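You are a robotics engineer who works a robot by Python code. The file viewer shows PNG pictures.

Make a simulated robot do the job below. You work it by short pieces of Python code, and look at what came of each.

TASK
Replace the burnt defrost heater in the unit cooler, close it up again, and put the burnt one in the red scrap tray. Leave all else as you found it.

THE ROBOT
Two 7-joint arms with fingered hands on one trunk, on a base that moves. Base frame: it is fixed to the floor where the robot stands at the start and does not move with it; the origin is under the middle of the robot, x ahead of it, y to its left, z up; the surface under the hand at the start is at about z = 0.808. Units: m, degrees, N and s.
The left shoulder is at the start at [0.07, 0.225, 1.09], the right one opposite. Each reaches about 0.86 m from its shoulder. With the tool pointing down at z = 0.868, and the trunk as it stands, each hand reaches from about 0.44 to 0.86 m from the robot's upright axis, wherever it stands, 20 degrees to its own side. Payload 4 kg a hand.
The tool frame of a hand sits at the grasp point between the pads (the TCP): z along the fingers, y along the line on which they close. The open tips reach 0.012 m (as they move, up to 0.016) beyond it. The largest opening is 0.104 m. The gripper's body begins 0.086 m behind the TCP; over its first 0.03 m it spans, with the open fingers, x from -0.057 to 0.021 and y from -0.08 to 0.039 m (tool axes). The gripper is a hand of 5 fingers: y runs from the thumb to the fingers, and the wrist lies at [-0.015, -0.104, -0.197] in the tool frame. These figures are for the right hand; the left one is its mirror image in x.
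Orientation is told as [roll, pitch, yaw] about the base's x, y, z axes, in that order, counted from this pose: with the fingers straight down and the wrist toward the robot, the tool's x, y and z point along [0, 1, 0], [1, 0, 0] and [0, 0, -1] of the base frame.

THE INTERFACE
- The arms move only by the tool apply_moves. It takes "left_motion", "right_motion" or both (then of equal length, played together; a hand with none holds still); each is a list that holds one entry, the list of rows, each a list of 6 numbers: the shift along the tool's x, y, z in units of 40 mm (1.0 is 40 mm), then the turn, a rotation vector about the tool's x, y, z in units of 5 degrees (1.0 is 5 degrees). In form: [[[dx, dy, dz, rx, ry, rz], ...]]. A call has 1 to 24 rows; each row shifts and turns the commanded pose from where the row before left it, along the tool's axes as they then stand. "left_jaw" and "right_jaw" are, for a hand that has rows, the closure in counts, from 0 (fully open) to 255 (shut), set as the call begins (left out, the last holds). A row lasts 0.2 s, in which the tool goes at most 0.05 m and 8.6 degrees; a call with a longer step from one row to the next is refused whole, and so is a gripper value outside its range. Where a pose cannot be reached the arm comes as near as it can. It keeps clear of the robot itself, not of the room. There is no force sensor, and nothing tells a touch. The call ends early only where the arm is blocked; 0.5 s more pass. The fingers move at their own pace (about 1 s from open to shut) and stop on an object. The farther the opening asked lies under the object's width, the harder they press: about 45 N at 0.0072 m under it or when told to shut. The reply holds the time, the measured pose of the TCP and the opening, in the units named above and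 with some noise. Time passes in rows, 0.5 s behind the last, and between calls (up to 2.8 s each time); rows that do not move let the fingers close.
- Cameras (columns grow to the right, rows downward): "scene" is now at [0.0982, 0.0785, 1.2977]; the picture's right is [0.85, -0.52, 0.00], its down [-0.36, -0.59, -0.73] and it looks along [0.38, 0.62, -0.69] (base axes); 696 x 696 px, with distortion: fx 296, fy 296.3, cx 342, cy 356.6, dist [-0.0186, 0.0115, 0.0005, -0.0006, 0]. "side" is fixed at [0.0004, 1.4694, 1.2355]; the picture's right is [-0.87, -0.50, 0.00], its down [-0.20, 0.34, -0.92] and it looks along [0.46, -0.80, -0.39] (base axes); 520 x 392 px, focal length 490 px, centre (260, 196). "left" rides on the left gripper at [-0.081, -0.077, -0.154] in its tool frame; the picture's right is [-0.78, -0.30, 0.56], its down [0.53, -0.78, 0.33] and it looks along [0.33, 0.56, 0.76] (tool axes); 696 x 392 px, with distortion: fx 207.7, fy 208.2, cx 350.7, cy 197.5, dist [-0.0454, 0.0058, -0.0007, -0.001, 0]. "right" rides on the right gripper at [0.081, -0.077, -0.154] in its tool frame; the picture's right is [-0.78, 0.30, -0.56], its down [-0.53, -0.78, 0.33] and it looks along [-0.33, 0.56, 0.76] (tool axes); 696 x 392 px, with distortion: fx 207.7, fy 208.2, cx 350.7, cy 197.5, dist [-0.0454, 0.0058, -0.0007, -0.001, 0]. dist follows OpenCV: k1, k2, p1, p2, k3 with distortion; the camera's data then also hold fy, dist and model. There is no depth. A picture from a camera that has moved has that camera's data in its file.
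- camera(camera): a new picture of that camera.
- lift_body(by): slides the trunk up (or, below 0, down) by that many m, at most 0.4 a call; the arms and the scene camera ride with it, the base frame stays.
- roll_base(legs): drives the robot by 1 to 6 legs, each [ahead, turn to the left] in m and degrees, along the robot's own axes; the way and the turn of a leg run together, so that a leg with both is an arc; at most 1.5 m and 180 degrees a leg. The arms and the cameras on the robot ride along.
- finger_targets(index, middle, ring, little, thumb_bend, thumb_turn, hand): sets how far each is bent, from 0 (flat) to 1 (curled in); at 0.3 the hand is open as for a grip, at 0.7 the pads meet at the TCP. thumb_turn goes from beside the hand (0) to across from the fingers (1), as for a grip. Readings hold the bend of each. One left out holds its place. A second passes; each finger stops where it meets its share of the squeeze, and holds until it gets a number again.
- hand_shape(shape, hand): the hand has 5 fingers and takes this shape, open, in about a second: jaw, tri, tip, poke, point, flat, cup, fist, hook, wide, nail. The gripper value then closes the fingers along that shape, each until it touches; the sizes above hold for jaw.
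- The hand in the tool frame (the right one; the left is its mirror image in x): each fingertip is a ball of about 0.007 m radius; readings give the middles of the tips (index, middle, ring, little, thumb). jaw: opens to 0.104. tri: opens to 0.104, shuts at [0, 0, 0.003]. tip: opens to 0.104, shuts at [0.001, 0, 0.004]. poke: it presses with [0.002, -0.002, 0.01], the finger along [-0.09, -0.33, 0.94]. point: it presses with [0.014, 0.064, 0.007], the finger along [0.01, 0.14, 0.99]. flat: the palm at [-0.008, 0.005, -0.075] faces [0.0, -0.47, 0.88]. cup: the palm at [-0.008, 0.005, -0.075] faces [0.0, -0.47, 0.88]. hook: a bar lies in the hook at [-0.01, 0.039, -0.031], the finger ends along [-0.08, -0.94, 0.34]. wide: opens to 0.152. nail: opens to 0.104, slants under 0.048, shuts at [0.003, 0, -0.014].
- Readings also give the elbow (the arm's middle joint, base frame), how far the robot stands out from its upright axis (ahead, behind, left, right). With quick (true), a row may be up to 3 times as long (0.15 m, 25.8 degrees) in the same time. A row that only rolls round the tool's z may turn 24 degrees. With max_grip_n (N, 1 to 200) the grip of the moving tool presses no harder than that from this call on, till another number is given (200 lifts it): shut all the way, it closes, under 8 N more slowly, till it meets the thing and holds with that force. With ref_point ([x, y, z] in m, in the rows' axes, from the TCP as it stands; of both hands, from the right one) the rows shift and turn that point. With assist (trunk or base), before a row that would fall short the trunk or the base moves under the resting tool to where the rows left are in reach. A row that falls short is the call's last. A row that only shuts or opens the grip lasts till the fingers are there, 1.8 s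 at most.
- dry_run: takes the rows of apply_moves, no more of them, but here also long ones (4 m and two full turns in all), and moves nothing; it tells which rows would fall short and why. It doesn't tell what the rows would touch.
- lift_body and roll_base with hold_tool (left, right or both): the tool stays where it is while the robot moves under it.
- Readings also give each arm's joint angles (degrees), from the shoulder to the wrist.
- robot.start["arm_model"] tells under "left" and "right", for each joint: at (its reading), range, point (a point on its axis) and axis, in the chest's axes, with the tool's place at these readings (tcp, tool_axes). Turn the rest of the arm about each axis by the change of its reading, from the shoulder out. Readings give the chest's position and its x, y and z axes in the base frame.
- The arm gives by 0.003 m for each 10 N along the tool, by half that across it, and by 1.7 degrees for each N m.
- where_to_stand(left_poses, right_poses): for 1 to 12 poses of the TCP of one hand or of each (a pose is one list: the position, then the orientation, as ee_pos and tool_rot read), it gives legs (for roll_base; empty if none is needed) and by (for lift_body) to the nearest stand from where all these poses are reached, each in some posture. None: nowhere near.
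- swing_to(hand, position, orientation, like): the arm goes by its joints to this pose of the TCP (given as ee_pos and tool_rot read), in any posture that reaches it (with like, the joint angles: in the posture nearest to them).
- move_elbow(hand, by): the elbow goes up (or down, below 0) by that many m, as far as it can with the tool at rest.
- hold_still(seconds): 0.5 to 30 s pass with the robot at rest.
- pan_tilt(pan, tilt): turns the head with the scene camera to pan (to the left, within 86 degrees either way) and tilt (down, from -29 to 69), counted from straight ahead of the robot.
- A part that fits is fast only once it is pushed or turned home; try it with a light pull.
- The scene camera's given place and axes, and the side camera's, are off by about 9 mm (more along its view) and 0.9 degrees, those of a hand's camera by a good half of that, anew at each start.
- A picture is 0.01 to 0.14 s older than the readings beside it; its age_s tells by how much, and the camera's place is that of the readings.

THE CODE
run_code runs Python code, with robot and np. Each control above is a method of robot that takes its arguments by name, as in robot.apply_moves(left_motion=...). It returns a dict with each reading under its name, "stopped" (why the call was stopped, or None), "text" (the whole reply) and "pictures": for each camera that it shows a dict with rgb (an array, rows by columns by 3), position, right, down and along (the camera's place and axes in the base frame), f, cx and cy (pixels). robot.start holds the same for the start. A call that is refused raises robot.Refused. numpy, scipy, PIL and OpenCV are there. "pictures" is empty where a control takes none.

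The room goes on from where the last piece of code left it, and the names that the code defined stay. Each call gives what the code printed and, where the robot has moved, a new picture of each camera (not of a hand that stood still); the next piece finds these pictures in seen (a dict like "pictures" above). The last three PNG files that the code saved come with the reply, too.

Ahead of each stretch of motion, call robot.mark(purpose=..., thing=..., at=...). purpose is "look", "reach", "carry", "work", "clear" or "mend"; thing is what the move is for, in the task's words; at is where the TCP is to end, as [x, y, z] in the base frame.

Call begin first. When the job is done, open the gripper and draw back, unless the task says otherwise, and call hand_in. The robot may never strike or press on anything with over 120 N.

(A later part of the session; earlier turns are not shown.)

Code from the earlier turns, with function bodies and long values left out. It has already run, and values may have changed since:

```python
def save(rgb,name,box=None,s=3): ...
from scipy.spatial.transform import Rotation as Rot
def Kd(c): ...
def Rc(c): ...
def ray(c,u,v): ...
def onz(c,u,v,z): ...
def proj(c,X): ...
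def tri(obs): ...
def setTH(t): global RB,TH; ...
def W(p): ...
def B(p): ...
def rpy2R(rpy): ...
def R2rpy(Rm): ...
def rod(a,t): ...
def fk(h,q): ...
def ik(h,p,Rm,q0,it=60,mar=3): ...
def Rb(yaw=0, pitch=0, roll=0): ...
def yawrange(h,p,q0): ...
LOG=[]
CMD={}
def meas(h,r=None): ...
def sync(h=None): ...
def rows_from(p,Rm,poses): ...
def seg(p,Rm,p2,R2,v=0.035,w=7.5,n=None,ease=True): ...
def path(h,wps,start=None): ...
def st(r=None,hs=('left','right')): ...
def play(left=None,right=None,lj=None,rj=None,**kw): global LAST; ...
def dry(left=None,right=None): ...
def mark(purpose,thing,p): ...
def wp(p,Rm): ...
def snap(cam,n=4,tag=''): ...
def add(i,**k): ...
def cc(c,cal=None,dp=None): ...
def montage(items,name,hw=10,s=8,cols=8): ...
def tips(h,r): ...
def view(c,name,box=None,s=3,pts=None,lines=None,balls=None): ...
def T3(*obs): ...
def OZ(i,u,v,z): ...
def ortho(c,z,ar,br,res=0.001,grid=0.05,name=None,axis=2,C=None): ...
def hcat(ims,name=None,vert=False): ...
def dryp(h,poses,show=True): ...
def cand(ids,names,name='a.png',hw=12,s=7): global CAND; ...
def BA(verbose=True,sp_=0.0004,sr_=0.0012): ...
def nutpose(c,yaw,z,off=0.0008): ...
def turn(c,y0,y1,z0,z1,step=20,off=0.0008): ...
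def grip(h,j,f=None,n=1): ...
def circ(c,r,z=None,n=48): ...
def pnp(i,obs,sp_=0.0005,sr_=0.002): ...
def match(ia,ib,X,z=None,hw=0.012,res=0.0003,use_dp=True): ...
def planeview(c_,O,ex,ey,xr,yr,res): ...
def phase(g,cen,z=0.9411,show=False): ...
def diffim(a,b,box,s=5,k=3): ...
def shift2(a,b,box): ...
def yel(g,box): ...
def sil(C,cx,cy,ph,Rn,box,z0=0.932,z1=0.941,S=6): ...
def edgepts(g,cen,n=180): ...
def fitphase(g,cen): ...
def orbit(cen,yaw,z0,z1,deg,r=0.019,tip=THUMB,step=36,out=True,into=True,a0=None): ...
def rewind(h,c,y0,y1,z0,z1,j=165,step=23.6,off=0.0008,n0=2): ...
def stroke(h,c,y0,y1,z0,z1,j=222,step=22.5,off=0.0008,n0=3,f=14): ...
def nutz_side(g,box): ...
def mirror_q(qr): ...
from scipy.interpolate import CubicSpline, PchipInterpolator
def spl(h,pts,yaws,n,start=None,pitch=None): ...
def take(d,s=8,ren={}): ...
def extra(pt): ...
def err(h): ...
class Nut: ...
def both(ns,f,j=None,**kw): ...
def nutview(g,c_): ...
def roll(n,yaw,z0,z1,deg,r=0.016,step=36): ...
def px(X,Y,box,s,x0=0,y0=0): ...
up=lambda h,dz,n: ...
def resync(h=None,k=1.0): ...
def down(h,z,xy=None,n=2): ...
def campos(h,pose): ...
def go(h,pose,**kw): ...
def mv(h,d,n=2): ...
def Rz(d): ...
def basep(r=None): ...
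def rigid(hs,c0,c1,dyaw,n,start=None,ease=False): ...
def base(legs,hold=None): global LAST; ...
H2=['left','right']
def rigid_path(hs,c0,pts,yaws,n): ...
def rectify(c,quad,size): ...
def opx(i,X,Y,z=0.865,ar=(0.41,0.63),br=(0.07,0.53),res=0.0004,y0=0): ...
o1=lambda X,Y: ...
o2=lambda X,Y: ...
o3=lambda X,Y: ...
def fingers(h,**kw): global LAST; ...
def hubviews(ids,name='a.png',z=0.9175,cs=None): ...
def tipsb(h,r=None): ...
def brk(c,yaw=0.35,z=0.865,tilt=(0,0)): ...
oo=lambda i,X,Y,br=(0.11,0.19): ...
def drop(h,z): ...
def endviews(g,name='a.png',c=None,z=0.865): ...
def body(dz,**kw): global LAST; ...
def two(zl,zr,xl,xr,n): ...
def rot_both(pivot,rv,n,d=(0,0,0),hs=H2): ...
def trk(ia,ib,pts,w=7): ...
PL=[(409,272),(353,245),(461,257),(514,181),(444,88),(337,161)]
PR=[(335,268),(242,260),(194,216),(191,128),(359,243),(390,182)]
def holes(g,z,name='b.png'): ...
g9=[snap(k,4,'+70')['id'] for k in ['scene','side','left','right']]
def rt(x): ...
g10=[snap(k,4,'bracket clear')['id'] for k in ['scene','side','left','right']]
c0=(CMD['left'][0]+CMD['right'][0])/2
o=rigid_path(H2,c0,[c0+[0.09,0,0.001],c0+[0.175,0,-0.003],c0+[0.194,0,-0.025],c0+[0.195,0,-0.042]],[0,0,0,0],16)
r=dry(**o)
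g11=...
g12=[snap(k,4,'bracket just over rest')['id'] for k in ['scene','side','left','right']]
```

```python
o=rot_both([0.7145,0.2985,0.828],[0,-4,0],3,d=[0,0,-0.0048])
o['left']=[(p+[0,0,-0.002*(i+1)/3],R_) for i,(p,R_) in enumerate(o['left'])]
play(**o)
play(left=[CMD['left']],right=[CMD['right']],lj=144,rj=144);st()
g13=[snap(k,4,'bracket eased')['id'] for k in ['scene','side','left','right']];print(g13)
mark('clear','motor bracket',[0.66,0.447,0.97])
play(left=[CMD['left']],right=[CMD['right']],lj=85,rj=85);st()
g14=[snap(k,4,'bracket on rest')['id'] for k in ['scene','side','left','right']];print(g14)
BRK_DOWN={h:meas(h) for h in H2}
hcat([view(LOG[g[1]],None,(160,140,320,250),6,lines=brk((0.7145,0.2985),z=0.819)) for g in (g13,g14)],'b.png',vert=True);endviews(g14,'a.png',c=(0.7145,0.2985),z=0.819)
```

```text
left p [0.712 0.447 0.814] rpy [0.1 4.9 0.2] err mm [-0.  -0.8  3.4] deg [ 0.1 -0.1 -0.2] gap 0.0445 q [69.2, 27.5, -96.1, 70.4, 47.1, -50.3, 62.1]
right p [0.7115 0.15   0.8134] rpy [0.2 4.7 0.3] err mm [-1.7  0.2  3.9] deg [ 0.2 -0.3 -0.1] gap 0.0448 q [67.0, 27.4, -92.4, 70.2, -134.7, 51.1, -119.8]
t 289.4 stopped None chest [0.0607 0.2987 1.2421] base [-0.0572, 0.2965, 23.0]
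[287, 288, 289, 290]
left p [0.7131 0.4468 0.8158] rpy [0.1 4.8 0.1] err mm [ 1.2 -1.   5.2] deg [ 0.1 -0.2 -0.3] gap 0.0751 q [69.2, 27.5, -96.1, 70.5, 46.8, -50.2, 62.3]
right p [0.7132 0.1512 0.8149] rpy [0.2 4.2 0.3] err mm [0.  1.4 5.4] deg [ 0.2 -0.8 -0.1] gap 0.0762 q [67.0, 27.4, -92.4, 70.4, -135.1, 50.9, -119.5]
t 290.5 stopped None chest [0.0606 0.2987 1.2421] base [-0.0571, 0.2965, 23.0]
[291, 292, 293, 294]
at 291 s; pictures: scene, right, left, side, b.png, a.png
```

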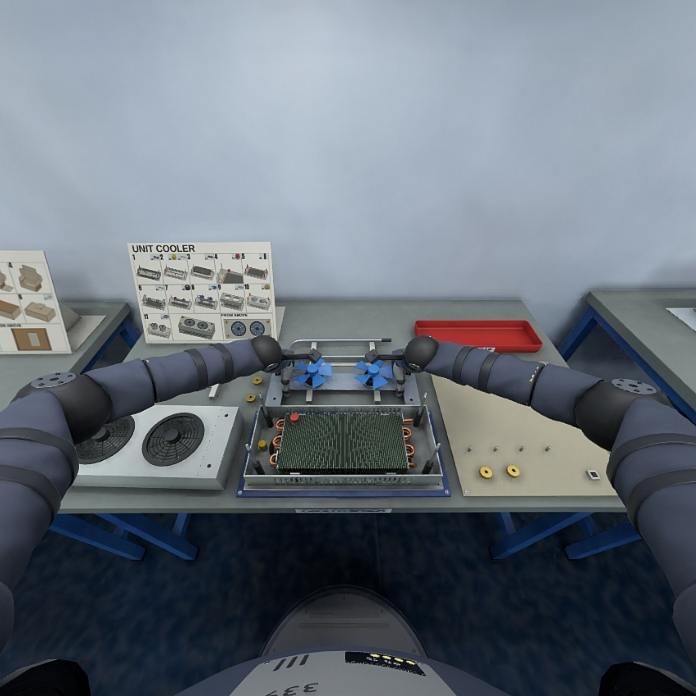

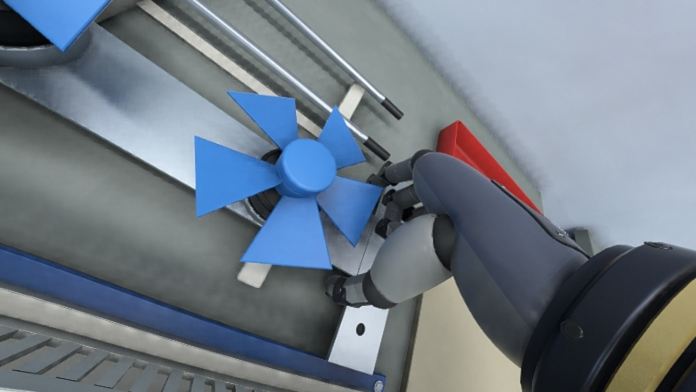

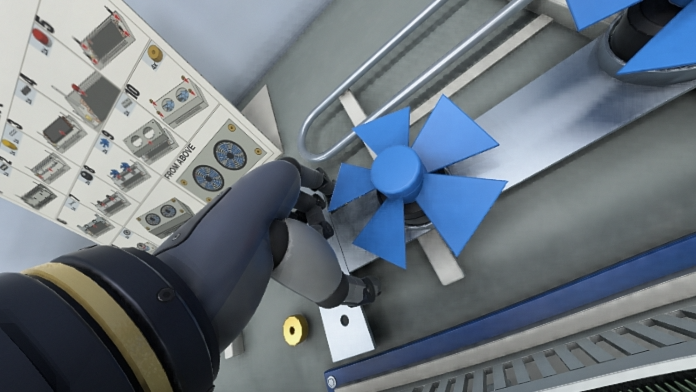

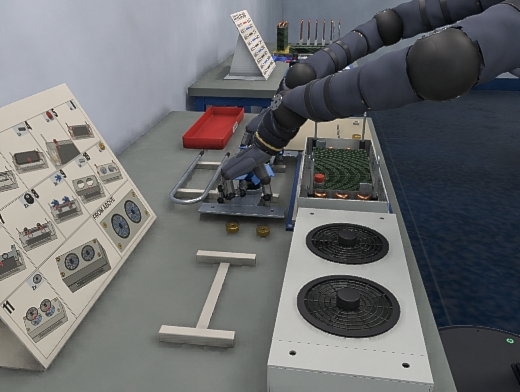

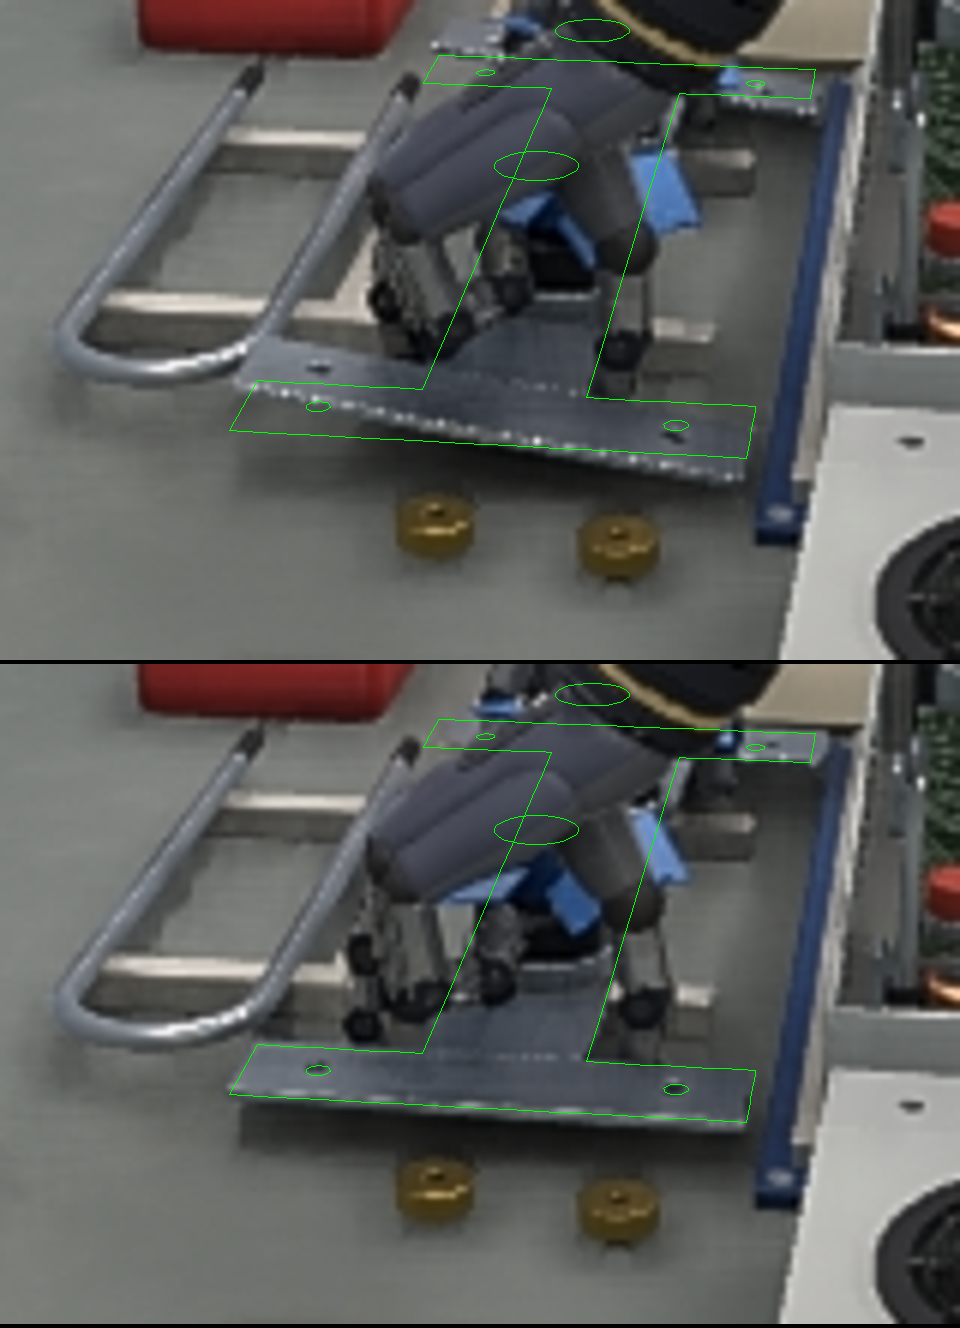

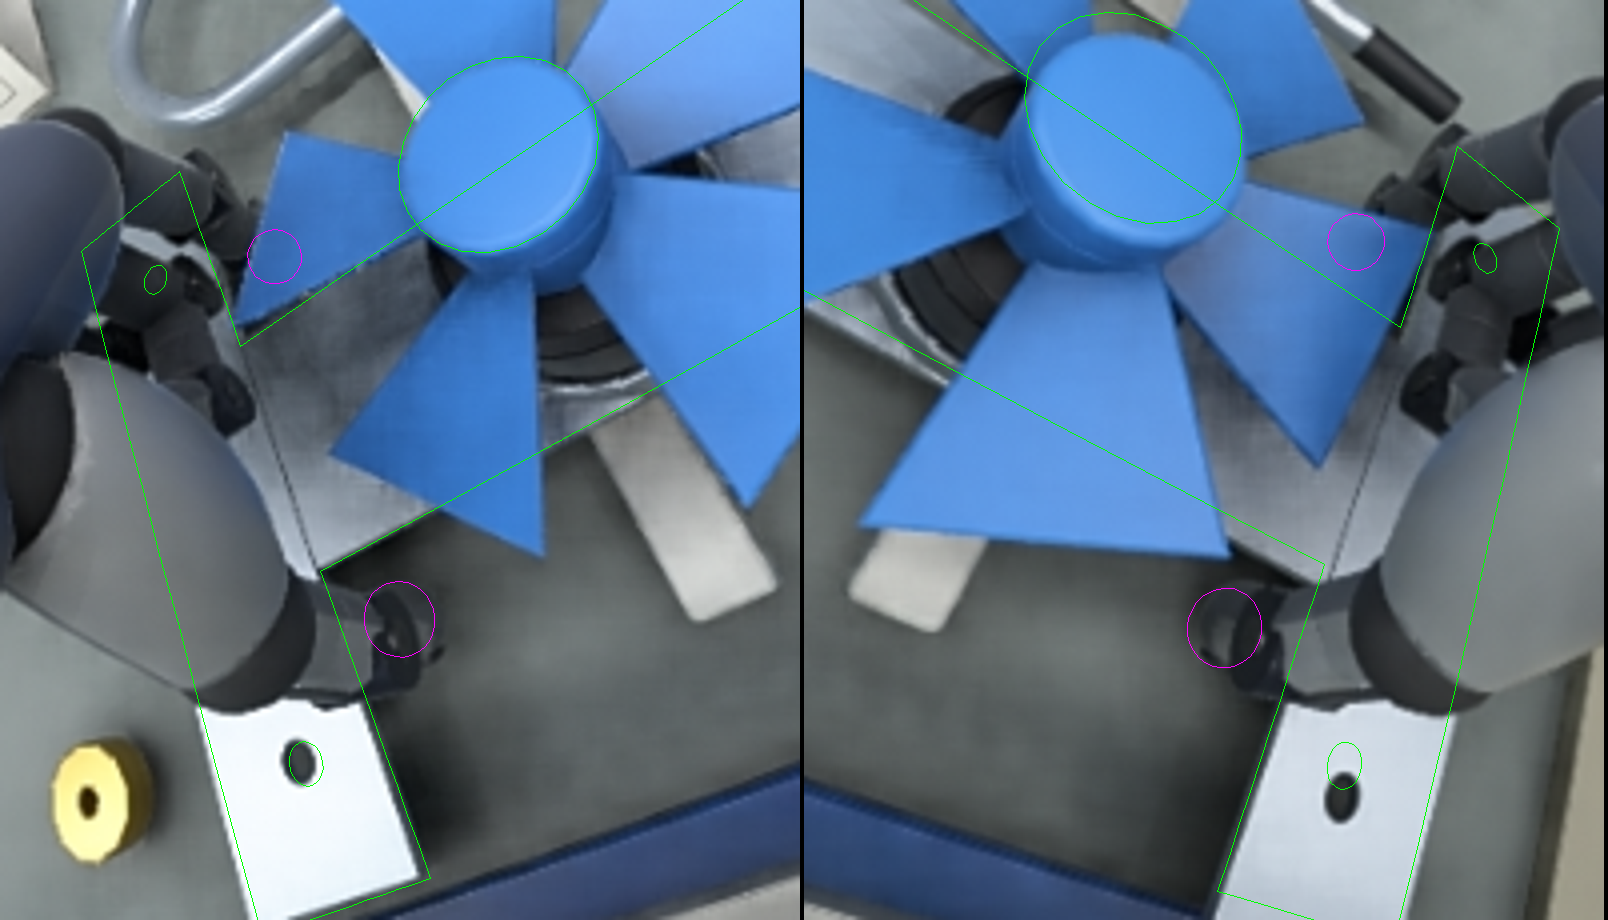

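```python
sc=snap('scene',12,'coil');ortho(sc,0.853,(0.41,0.63),(0.07,0.53),0.0003,0.02,'a.png')
view(LOG[292],'b.png',(285,100,410,220),8)
hcat([view(LOG[281],None,(340,230,696,392),3),view(LOG[282],None,(0,200,356,392),3)],'c.png',vert=True)
```

```text
at 291 s; pictures: a.png, b.png, c.png
```

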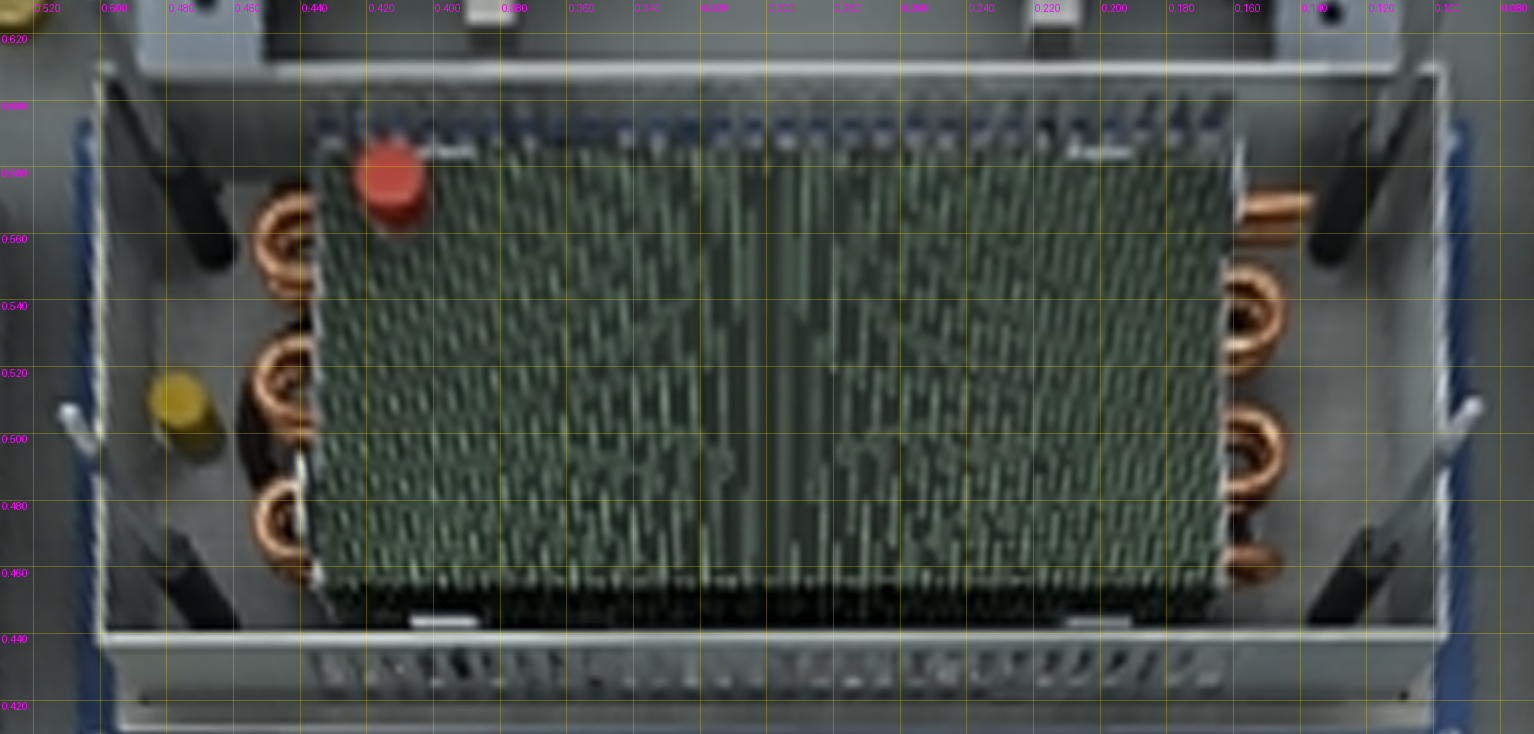

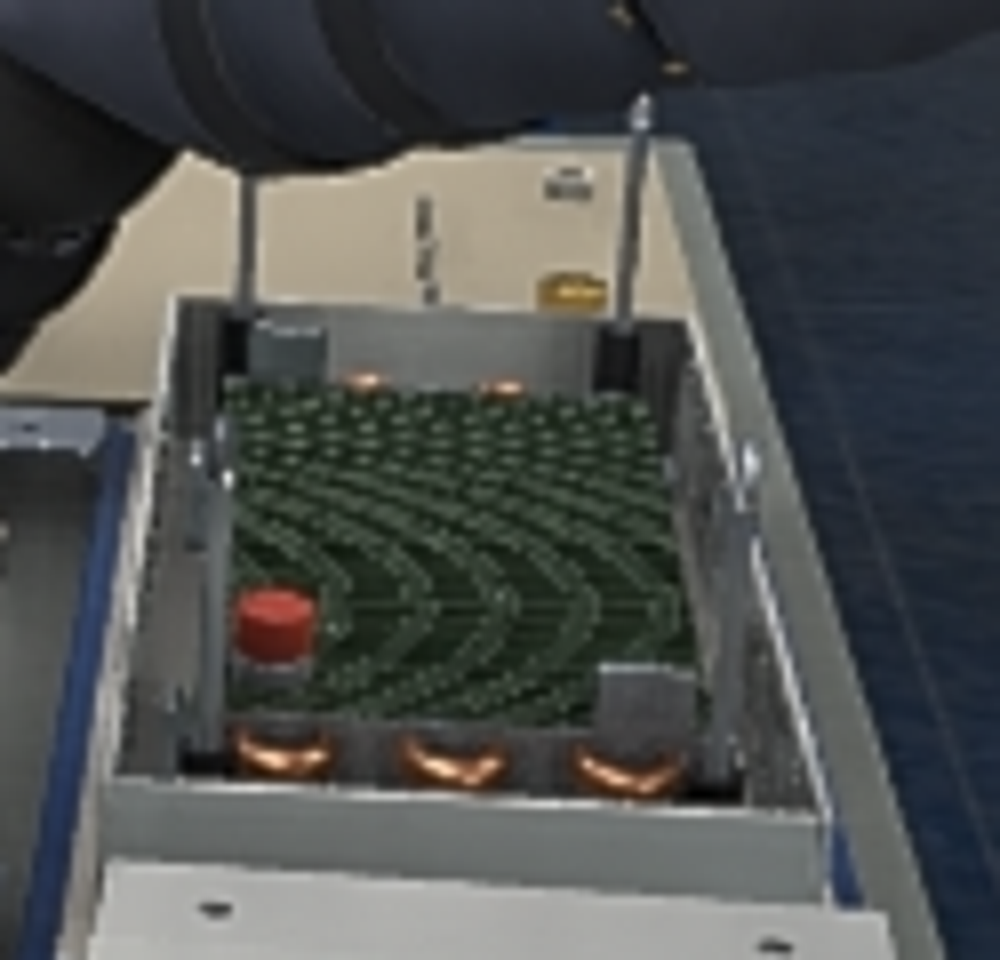

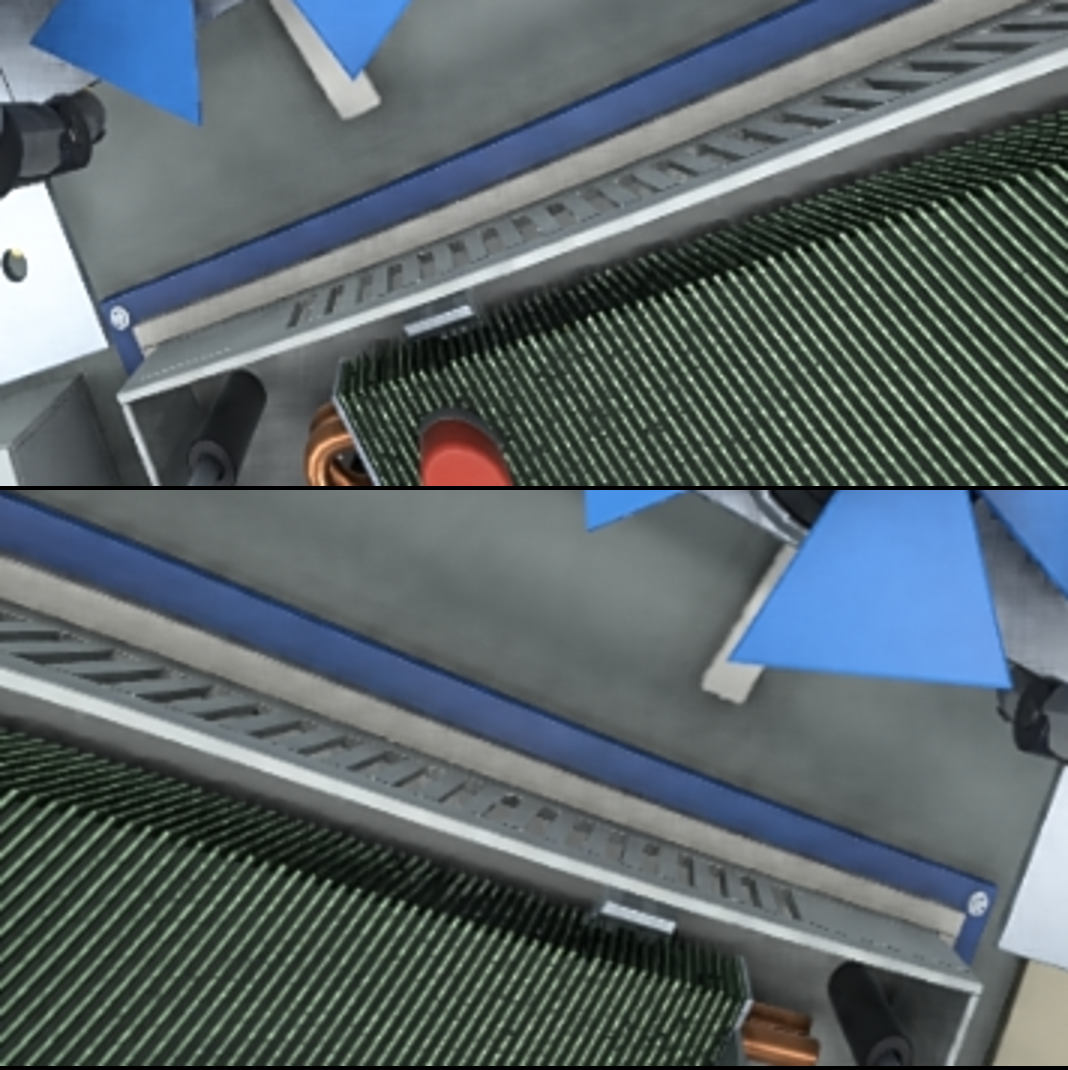

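```python
def Rlean(yaw,lean): return Rot.from_euler('y',lean,degrees=True).as_matrix()@Rb(yaw)
EARL=np.array([0.4725,0.4355]);EARR=np.array([0.5665,0.163]);CC=np.array([0.5195,0.2992])
RL=Rlean(-93,15);RR=Rlean(-93,-15)
def tobase(p,Rm,th,dz=0,fw=0):
    bp,_=basep();Q=Rz(-th);return bp+Q@(np.array(p)-bp)-[fw,0,dz],Q@Rm
pre={'left':[([0.70,0.447,0.97],Rb(0)),([0.56,0.44,0.98],Rb(-50)),([*EARL,0.96],RL),([*EARL,0.865],RL)],
     'right':[([0.70,0.15,0.97],Rb(0)),([0.62,0.16,0.98],Rb(-50)),([*EARR,0.96],RR),([*EARR,0.865],RR)]}
pre={h:[(np.array(p),R_) for p,R_ in v] for h,v in pre.items()}
for th in (-10,-15,-20):
  for dz in (0,):
    d=np.array([0.62,-0.125])-CC
    o={h:pre[h]+[tobase(pre[h][-1][0]+[*(d*s),0.135],pre[h][-1][1],th,0.135) for s in (0.35,0.7,1)]+[tobase(pre[h][-1][0]+[*d,-0.015],pre[h][-1][1],th,-0.015)] for h in H2}
    r=robot.dry_run(**{h+'_motion':[rows_from(*CMD[h],o[h])] for h in H2});print(th,r['text'].split('left fingertips')[0])
```

```text
-10 left hand would fall short: row 7, 8 (row 7: the arm is stretched; short by 0.007 m and 0.0 degrees; the last pose is in reach with the trunk moved by -0.2 m; with assist the robot looks for a place from which the rows are in reach)

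-15 every row is in reach

-20 every row is in reach
at 291 s; pictures: scene, side
```

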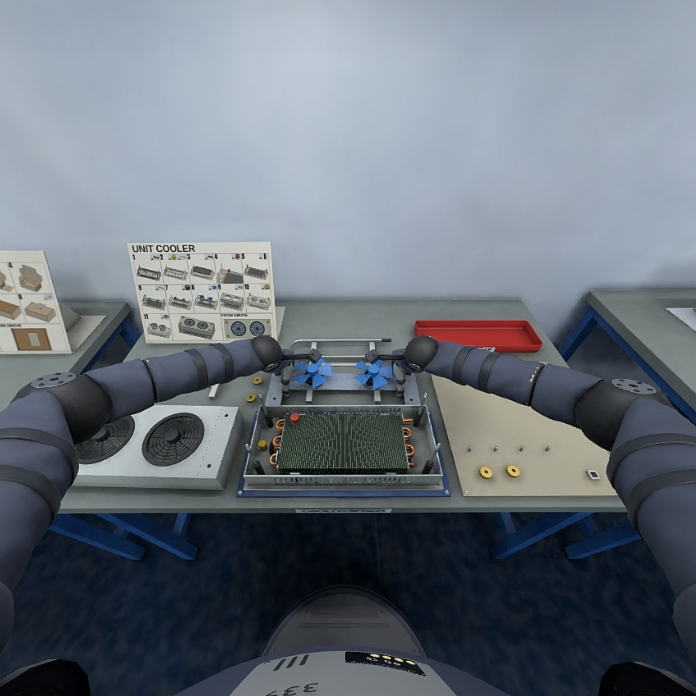

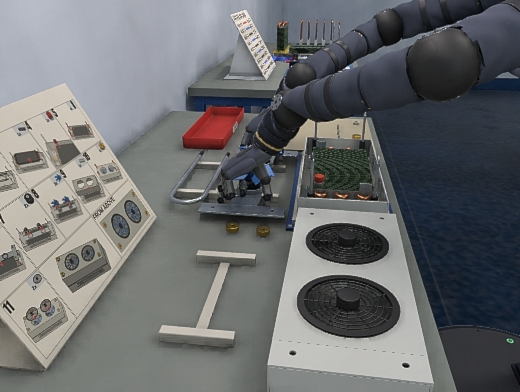

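```python
def slerp_path(h,pts,R1,n,f0=0.0,f1=1.0,start=None):
    p0,R0_=start or CMD[h];Pn=np.array([p0]+[np.array(p,float) for p in pts]);s=np.r_[0,np.cumsum(np.linalg.norm(np.diff(Pn,axis=0),axis=1))];s/=s[-1]
    f=PchipInterpolator(s,Pn);rv=Rot.from_matrix(R0_.T@R1).as_rotvec();u=np.arange(1,n+1)/n
    return [(f(t),R0_@Rot.from_rotvec(rv*np.clip((t-f0)/(f1-f0),0,1)).as_matrix()) for t in u]
o1={h:slerp_path(h,[CMD[h][0]+[0,0,0.04],CMD[h][0]+[-0.003,0,0.10]],Rb(0),4) for h in H2}
o2={'left':slerp_path('left',[[0.68,0.445,0.975],[0.55,0.43,0.982],[*EARL,0.96],[*EARL,0.905]],RL,15,0,0.8,start=o1['left'][-1]),
    'right':slerp_path('right',[[0.69,0.155,0.975],[0.61,0.17,0.982],[*EARR,0.96],[*EARR,0.905]],RR,15,0,0.8,start=o1['right'][-1])}
r=dry(**{h:o1[h]+o2[h] for h in H2})
for h in H2: print(np.array([p for p,_ in o2[h]]).round(3).tolist())
```

```text
every row is in reach
left fingertips at the last pose, as now bent (base frame): [[0.283, 0.54, 0.902], [0.286, 0.597, 0.949], [0.302, 0.605, 0.952], [0.313, 0.611, 0.956], [0.253, 0.625, 0.902]]
right fingertips at the last pose, as now bent (base frame): [[0.476, 0.324, 0.902], [0.438, 0.366, 0.95], [0.421, 0.363, 0.953], [0.409, 0.36, 0.956], [0.445, 0.411, 0.904]]
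[[0.703, 0.447, 0.938], [0.693, 0.446, 0.962], [0.682, 0.445, 0.974], [0.667, 0.443, 0.977], [0.647, 0.44, 0.979], [0.623, 0.437, 0.98], [0.598, 0.433, 0.981], [0.573, 0.431, 0.982], [0.549, 0.43, 0.982], [0.523, 0.431, 0.98], [0.495, 0.433, 0.974], [0.476, 0.435, 0.965], [0.472, 0.436, 0.954], [0.472, 0.436, 0.933], [0.472, 0.436, 0.905]]
[[0.709, 0.151, 0.932], [0.704, 0.152, 0.952], [0.698, 0.153, 0.967], [0.69, 0.155, 0.975], [0.68, 0.158, 0.977], [0.663, 0.162, 0.979], [0.644, 0.166, 0.981], [0.625, 0.169, 0.982], [0.608, 0.17, 0.982], [0.589, 0.168, 0.977], [0.572, 0.164, 0.968], [0.566, 0.163, 0.957], [0.566, 0.163, 0.944], [0.566, 0.163, 0.926], [0.566, 0.163, 0.905]]
at 291 s; pictures: scene, side
```

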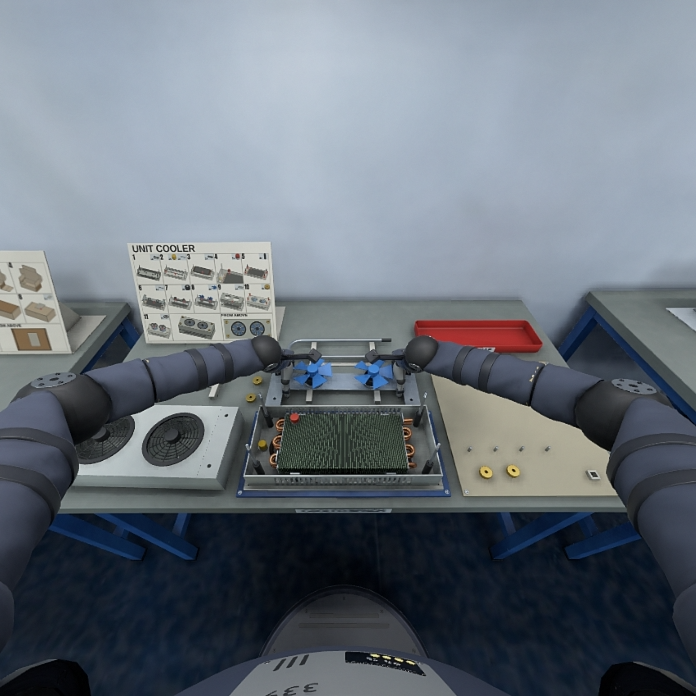

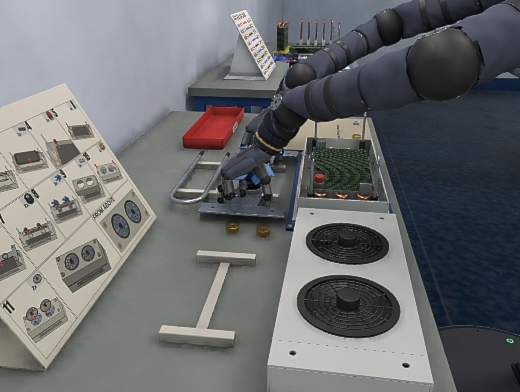

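```python
o2={'left':slerp_path('left',[[0.68,0.445,0.975],[0.56,0.43,0.982],[0.492,0.4355,0.958],[0.479,0.4355,0.895]],RL,15,0,0.82,start=o1['left'][-1]),
    'right':slerp_path('right',[[0.69,0.155,0.975],[0.60,0.17,0.982],[0.553,0.164,0.958],[0.561,0.163,0.895]],RR,15,0,0.82,start=o1['right'][-1])}
r=dry(**{h:o1[h]+o2[h] for h in H2})
if 'every row' in r['text']:
    play(**o1)
    mark('reach','coil',[*EARL,0.865])
    play(**o2,lj=192,rj=192);st();print(tipsb('left')[[0,4]],tipsb('right')[[0,4]])
    g0=[snap(k,6,'over ears')['id'] for k in ['scene','side','left','right']];print(g0)
    def ear(c,z=0.870,yaw=0.35):
        return [np.array([[c[0]-0.0125,c[1],z-0.017],[c[0]-0.0125,c[1],z],[c[0]+0.0125,c[1],z],[c[0]+0.0125,c[1],z-0.017]])]
    hcat([view(LOG[g0[2]],None,(270,150,470,350),4,lines=ear(EARL),balls=tipsb('left')[[0,4]]),view(LOG[g0[3]],None,(226,150,426,350),4,lines=ear(EARR),balls=tipsb('right')[[0,4]])],'a.png')
    view(LOG[g0[1]],'b.png',(285,80,410,220),6)
```

```text
every row is in reach
left fingertips at the last pose, as now bent (base frame): [[0.289, 0.542, 0.893], [0.292, 0.599, 0.939], [0.308, 0.608, 0.942], [0.319, 0.613, 0.946], [0.259, 0.628, 0.892]]
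right fingertips at the last pose, as now bent (base frame): [[0.471, 0.322, 0.892], [0.433, 0.364, 0.94], [0.416, 0.361, 0.942], [0.404, 0.358, 0.946], [0.44, 0.409, 0.894]]
left p [0.4794 0.4355 0.897 ] rpy [-15.2  -0.7 -93.2] err mm [0.4 0.  2. ] deg [ 0.1  0.2 -0.3] gap 0.0249 q [66.8, 49.1, -86.7, 98.0, 112.6, -62.7, -51.7]
right p [0.5614 0.1636 0.8957] rpy [ 15.2   1.2 -93.1] err mm [0.4 0.6 0.7] deg [ 0.4 -0.2 -0.2] gap 0.0245 q [85.4, 18.0, -112.6, 98.8, -113.3, 102.8, 2.9]
t 296.7 stopped None chest [0.0606 0.298  1.2404] base [-0.0571, 0.2965, 23.0]
[[0.477  0.4164 0.893 ]
 [0.4802 0.4567 0.8941]] [[0.5614 0.1438 0.8914]
 [0.5628 0.1845 0.8936]]
[296, 297, 298, 299]
at 297 s; pictures: scene, right, left, side, a.png, b.png
```

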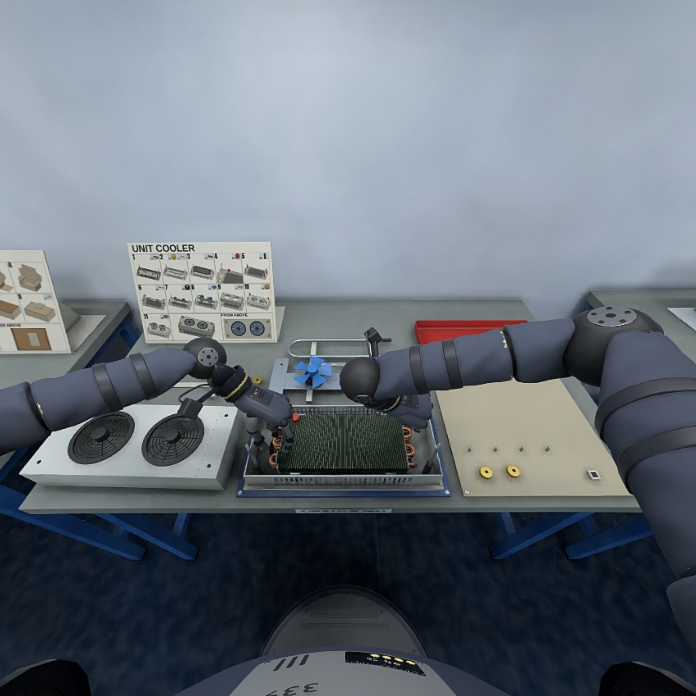

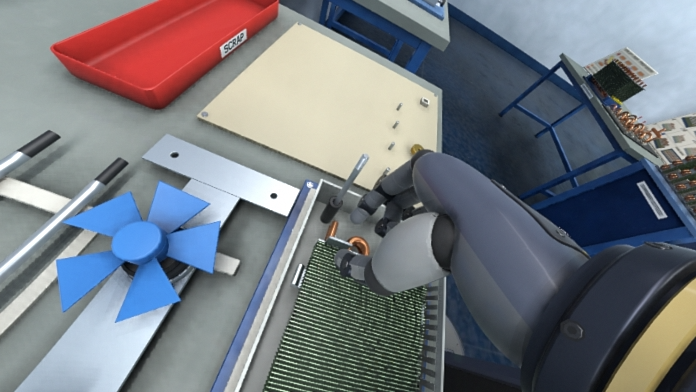

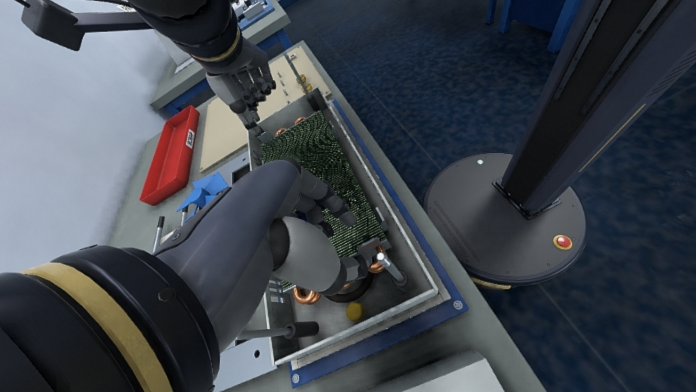

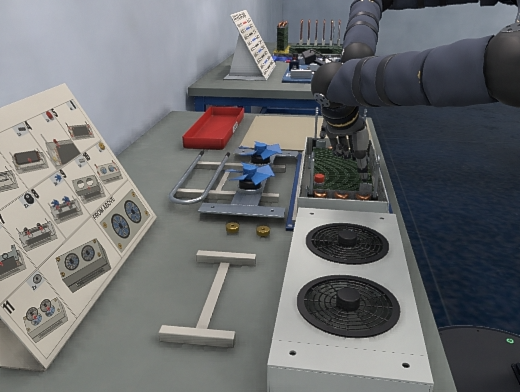

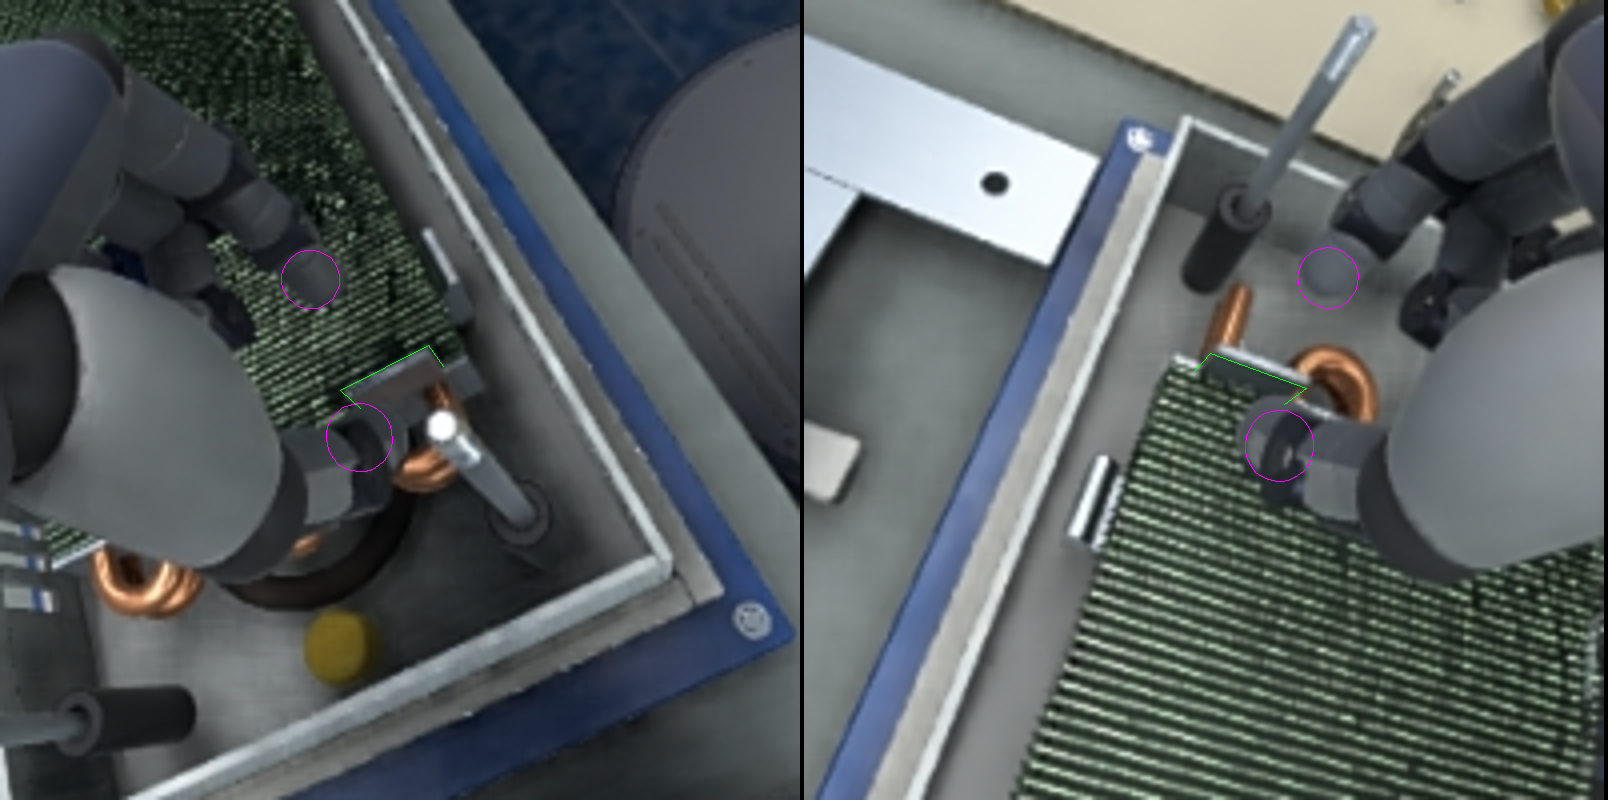

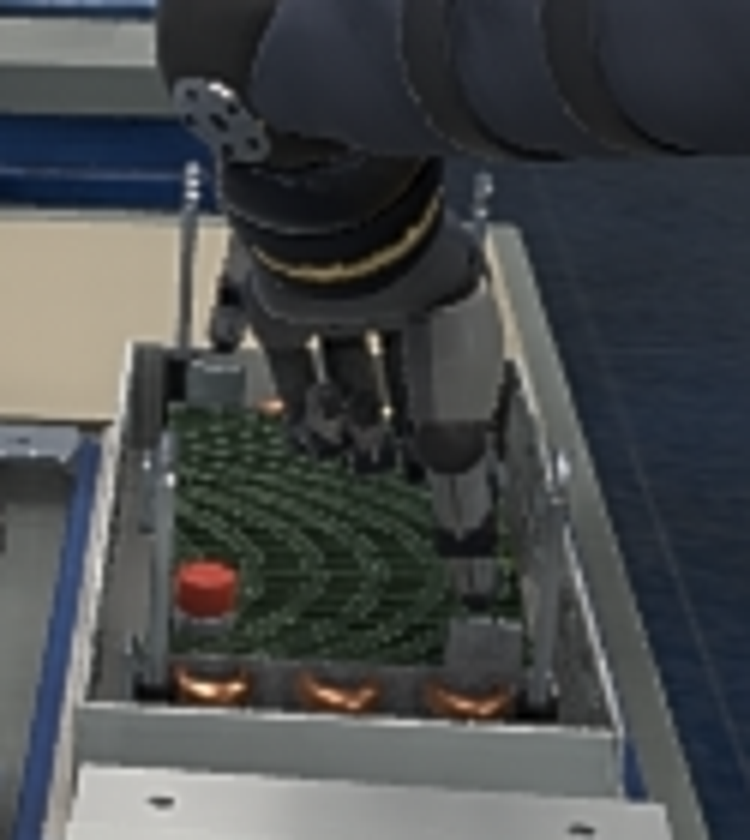

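```python
resync(k=0.8)
EARL=np.array([0.4725,0.4361]);EARR=np.array([0.5665,0.1621])
play(left=seg(*CMD['left'],[0.4737,0.4361,0.868],RL,n=2)+[(np.array([0.4735,0.4361,0.8652]),RL)],right=seg(*CMD['right'],[0.5653,0.1621,0.868],RR,n=2)+[(np.array([0.5657,0.1621,0.8652]),RR)]);st();print(tipsb('left')[[0,4]],tipsb('right')[[0,4]])
g1=[snap(k,6,'at ears')['id'] for k in ['scene','side','left','right']];print(g1)
def earviews(g,name,dz=0,d=(0,0)): return hcat([view(LOG[g[2]],None,(300,180,430,310),6,lines=ear(EARL+d,0.87+dz),balls=tipsb('left')[[0,4]]),view(LOG[g[3]],None,(280,170,410,300),6,lines=ear(EARR+d,0.87+dz),balls=tipsb('right')[[0,4]])],name)
earviews(g1,'a.png')
```

```text
left p [0.4749 0.4364 0.8649] rpy [-15.1  -0.8 -93.2] err mm [ 1.4  0.3 -0.3] deg [-0.   0.1 -0.3] gap 0.0249 q [63.3, 48.4, -87.3, 96.2, 111.1, -60.5, -54.2]
right p [0.5654 0.1629 0.8648] rpy [ 15.2   1.2 -93.1] err mm [-0.3  0.8 -0.4] deg [ 0.4 -0.2 -0.2] gap 0.0245 q [82.4, 16.8, -114.4, 95.0, -115.8, 100.0, 2.5]
t 297.8 stopped None chest [0.0606 0.298  1.2404] base [-0.0571, 0.2965, 23.0]
[[0.4725 0.4172 0.861 ]
 [0.4757 0.4575 0.8619]] [[0.5654 0.1431 0.8605]
 [0.5668 0.1838 0.8627]]
[300, 301, 302, 303]
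at 298 s; pictures: scene, right, left, side, a.png
```

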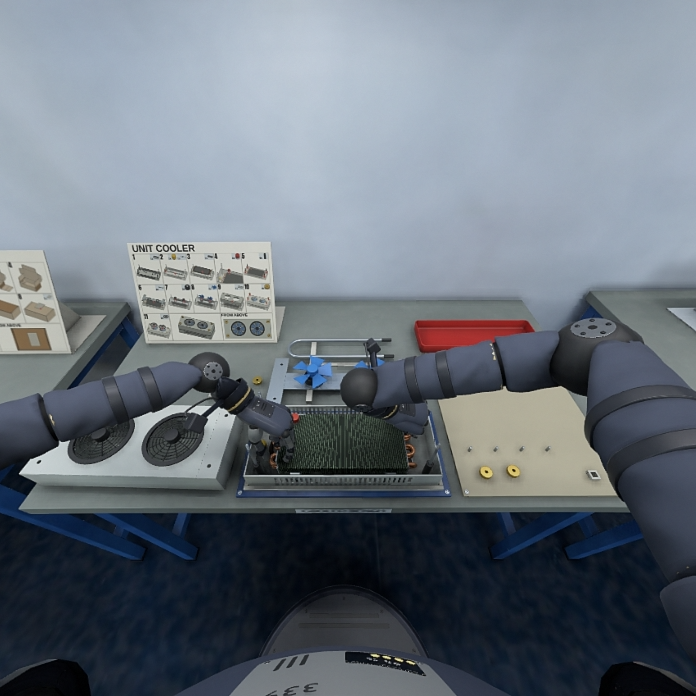

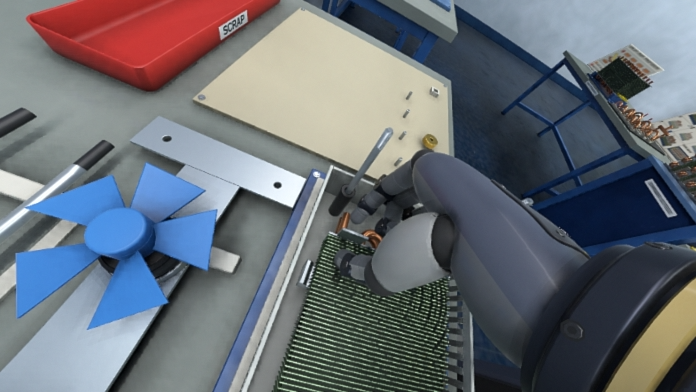

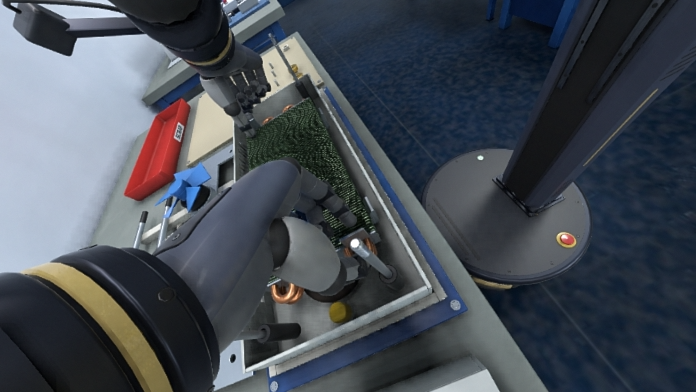

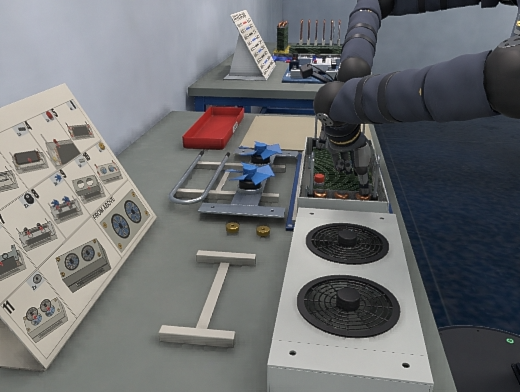

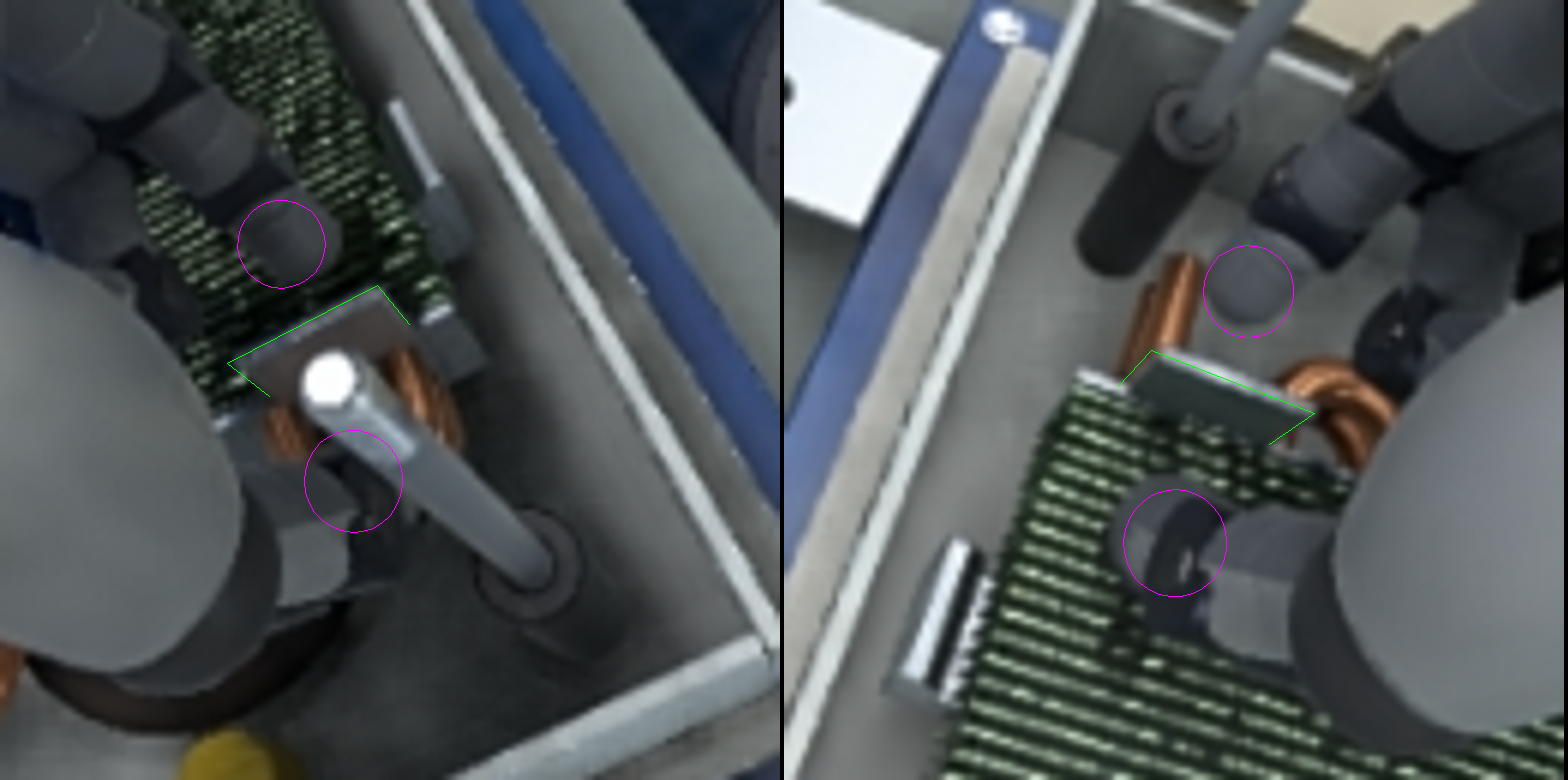

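```python
play(left=mv('left',[-0.0008,0,0],1)*2,right=mv('right',[0,-0.001,0],1)*2,lj=255,rj=255,max_grip_n=20)
LAST=robot.hold_still(seconds=0.5);st();print(tipsb('left')[[0,4]],tipsb('right')[[0,4]])
g2=[snap(k,6,'ears pinched')['id'] for k in ['scene','side','left','right']];print(g2)
COIL_GRIP={h:meas(h) for h in H2}
a1=earviews(g2,None)
mark('carry','coil',[0.573,0.012,0.85])
body(0.013);st();print(tipsb('left')[[0,4]],tipsb('right')[[0,4]])
g3=[snap(k,6,'coil +12')['id'] for k in ['scene','side','left','right']];print(g3)
hcat([a1,earviews(g3,None,0.012)],'a.png',vert=True);hcat([view(LOG[i],None,(285,100,410,220),6) for i in (g2[1],g3[1])],'b.png');hcat([view(LOG[i],None,(230,390,460,505),5) for i in (g2[0],g3[0])],'c.png',vert=True)
```

```text
left p [0.4739 0.437  0.8657] rpy [-15.2  -0.8 -93.2] err mm [1.2 0.9 0.5] deg [-0.   0.2 -0.3] gap 0.0009 q [63.3, 48.5, -87.3, 96.4, 111.0, -60.4, -54.1]
right p [0.5662 0.1625 0.8642] rpy [ 15.2   1.2 -92.9] err mm [ 0.5  1.4 -1. ] deg [ 0.4 -0.2 -0. ] gap 0.0 q [82.4, 17.0, -114.4, 95.2, -115.8, 99.9, 2.5]
t 299.1 stopped None chest [0.0608 0.2979 1.2403] base [-0.0571, 0.2965, 23.0]
[[0.4717 0.4292 0.8624]
 [0.4736 0.4453 0.8638]] [[0.5698 0.1578 0.861 ]
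 [0.5677 0.1704 0.8615]]
[304, 305, 306, 307]
left p [0.475  0.4359 0.8762] rpy [-15.2  -0.8 -93.1] err mm [ 2.3 -0.2 -2. ] deg [-0.   0.2 -0.2] gap 0.0006 q [64.1, 48.7, -88.0, 96.8, 111.4, -60.2, -53.8]
right p [0.5667 0.1618 0.8771] rpy [ 15.2   1.1 -93. ] err mm [ 1.   0.7 -1.1] deg [ 0.3 -0.2 -0.1] gap 0.0003 q [83.2, 17.0, -114.8, 95.5, -115.2, 99.8, 2.7]
t 300.0 stopped None chest [0.0621 0.2987 1.2511] base [-0.0571, 0.2965, 23.0]
[[0.4728 0.431  0.8731]
 [0.4756 0.4418 0.874 ]] [[0.5688 0.1563 0.8738]
 [0.5678 0.169  0.8742]]
[308, 309, 310, 311]
at 300 s; pictures: scene, right, left, side, a.png, b.png, c.png
```

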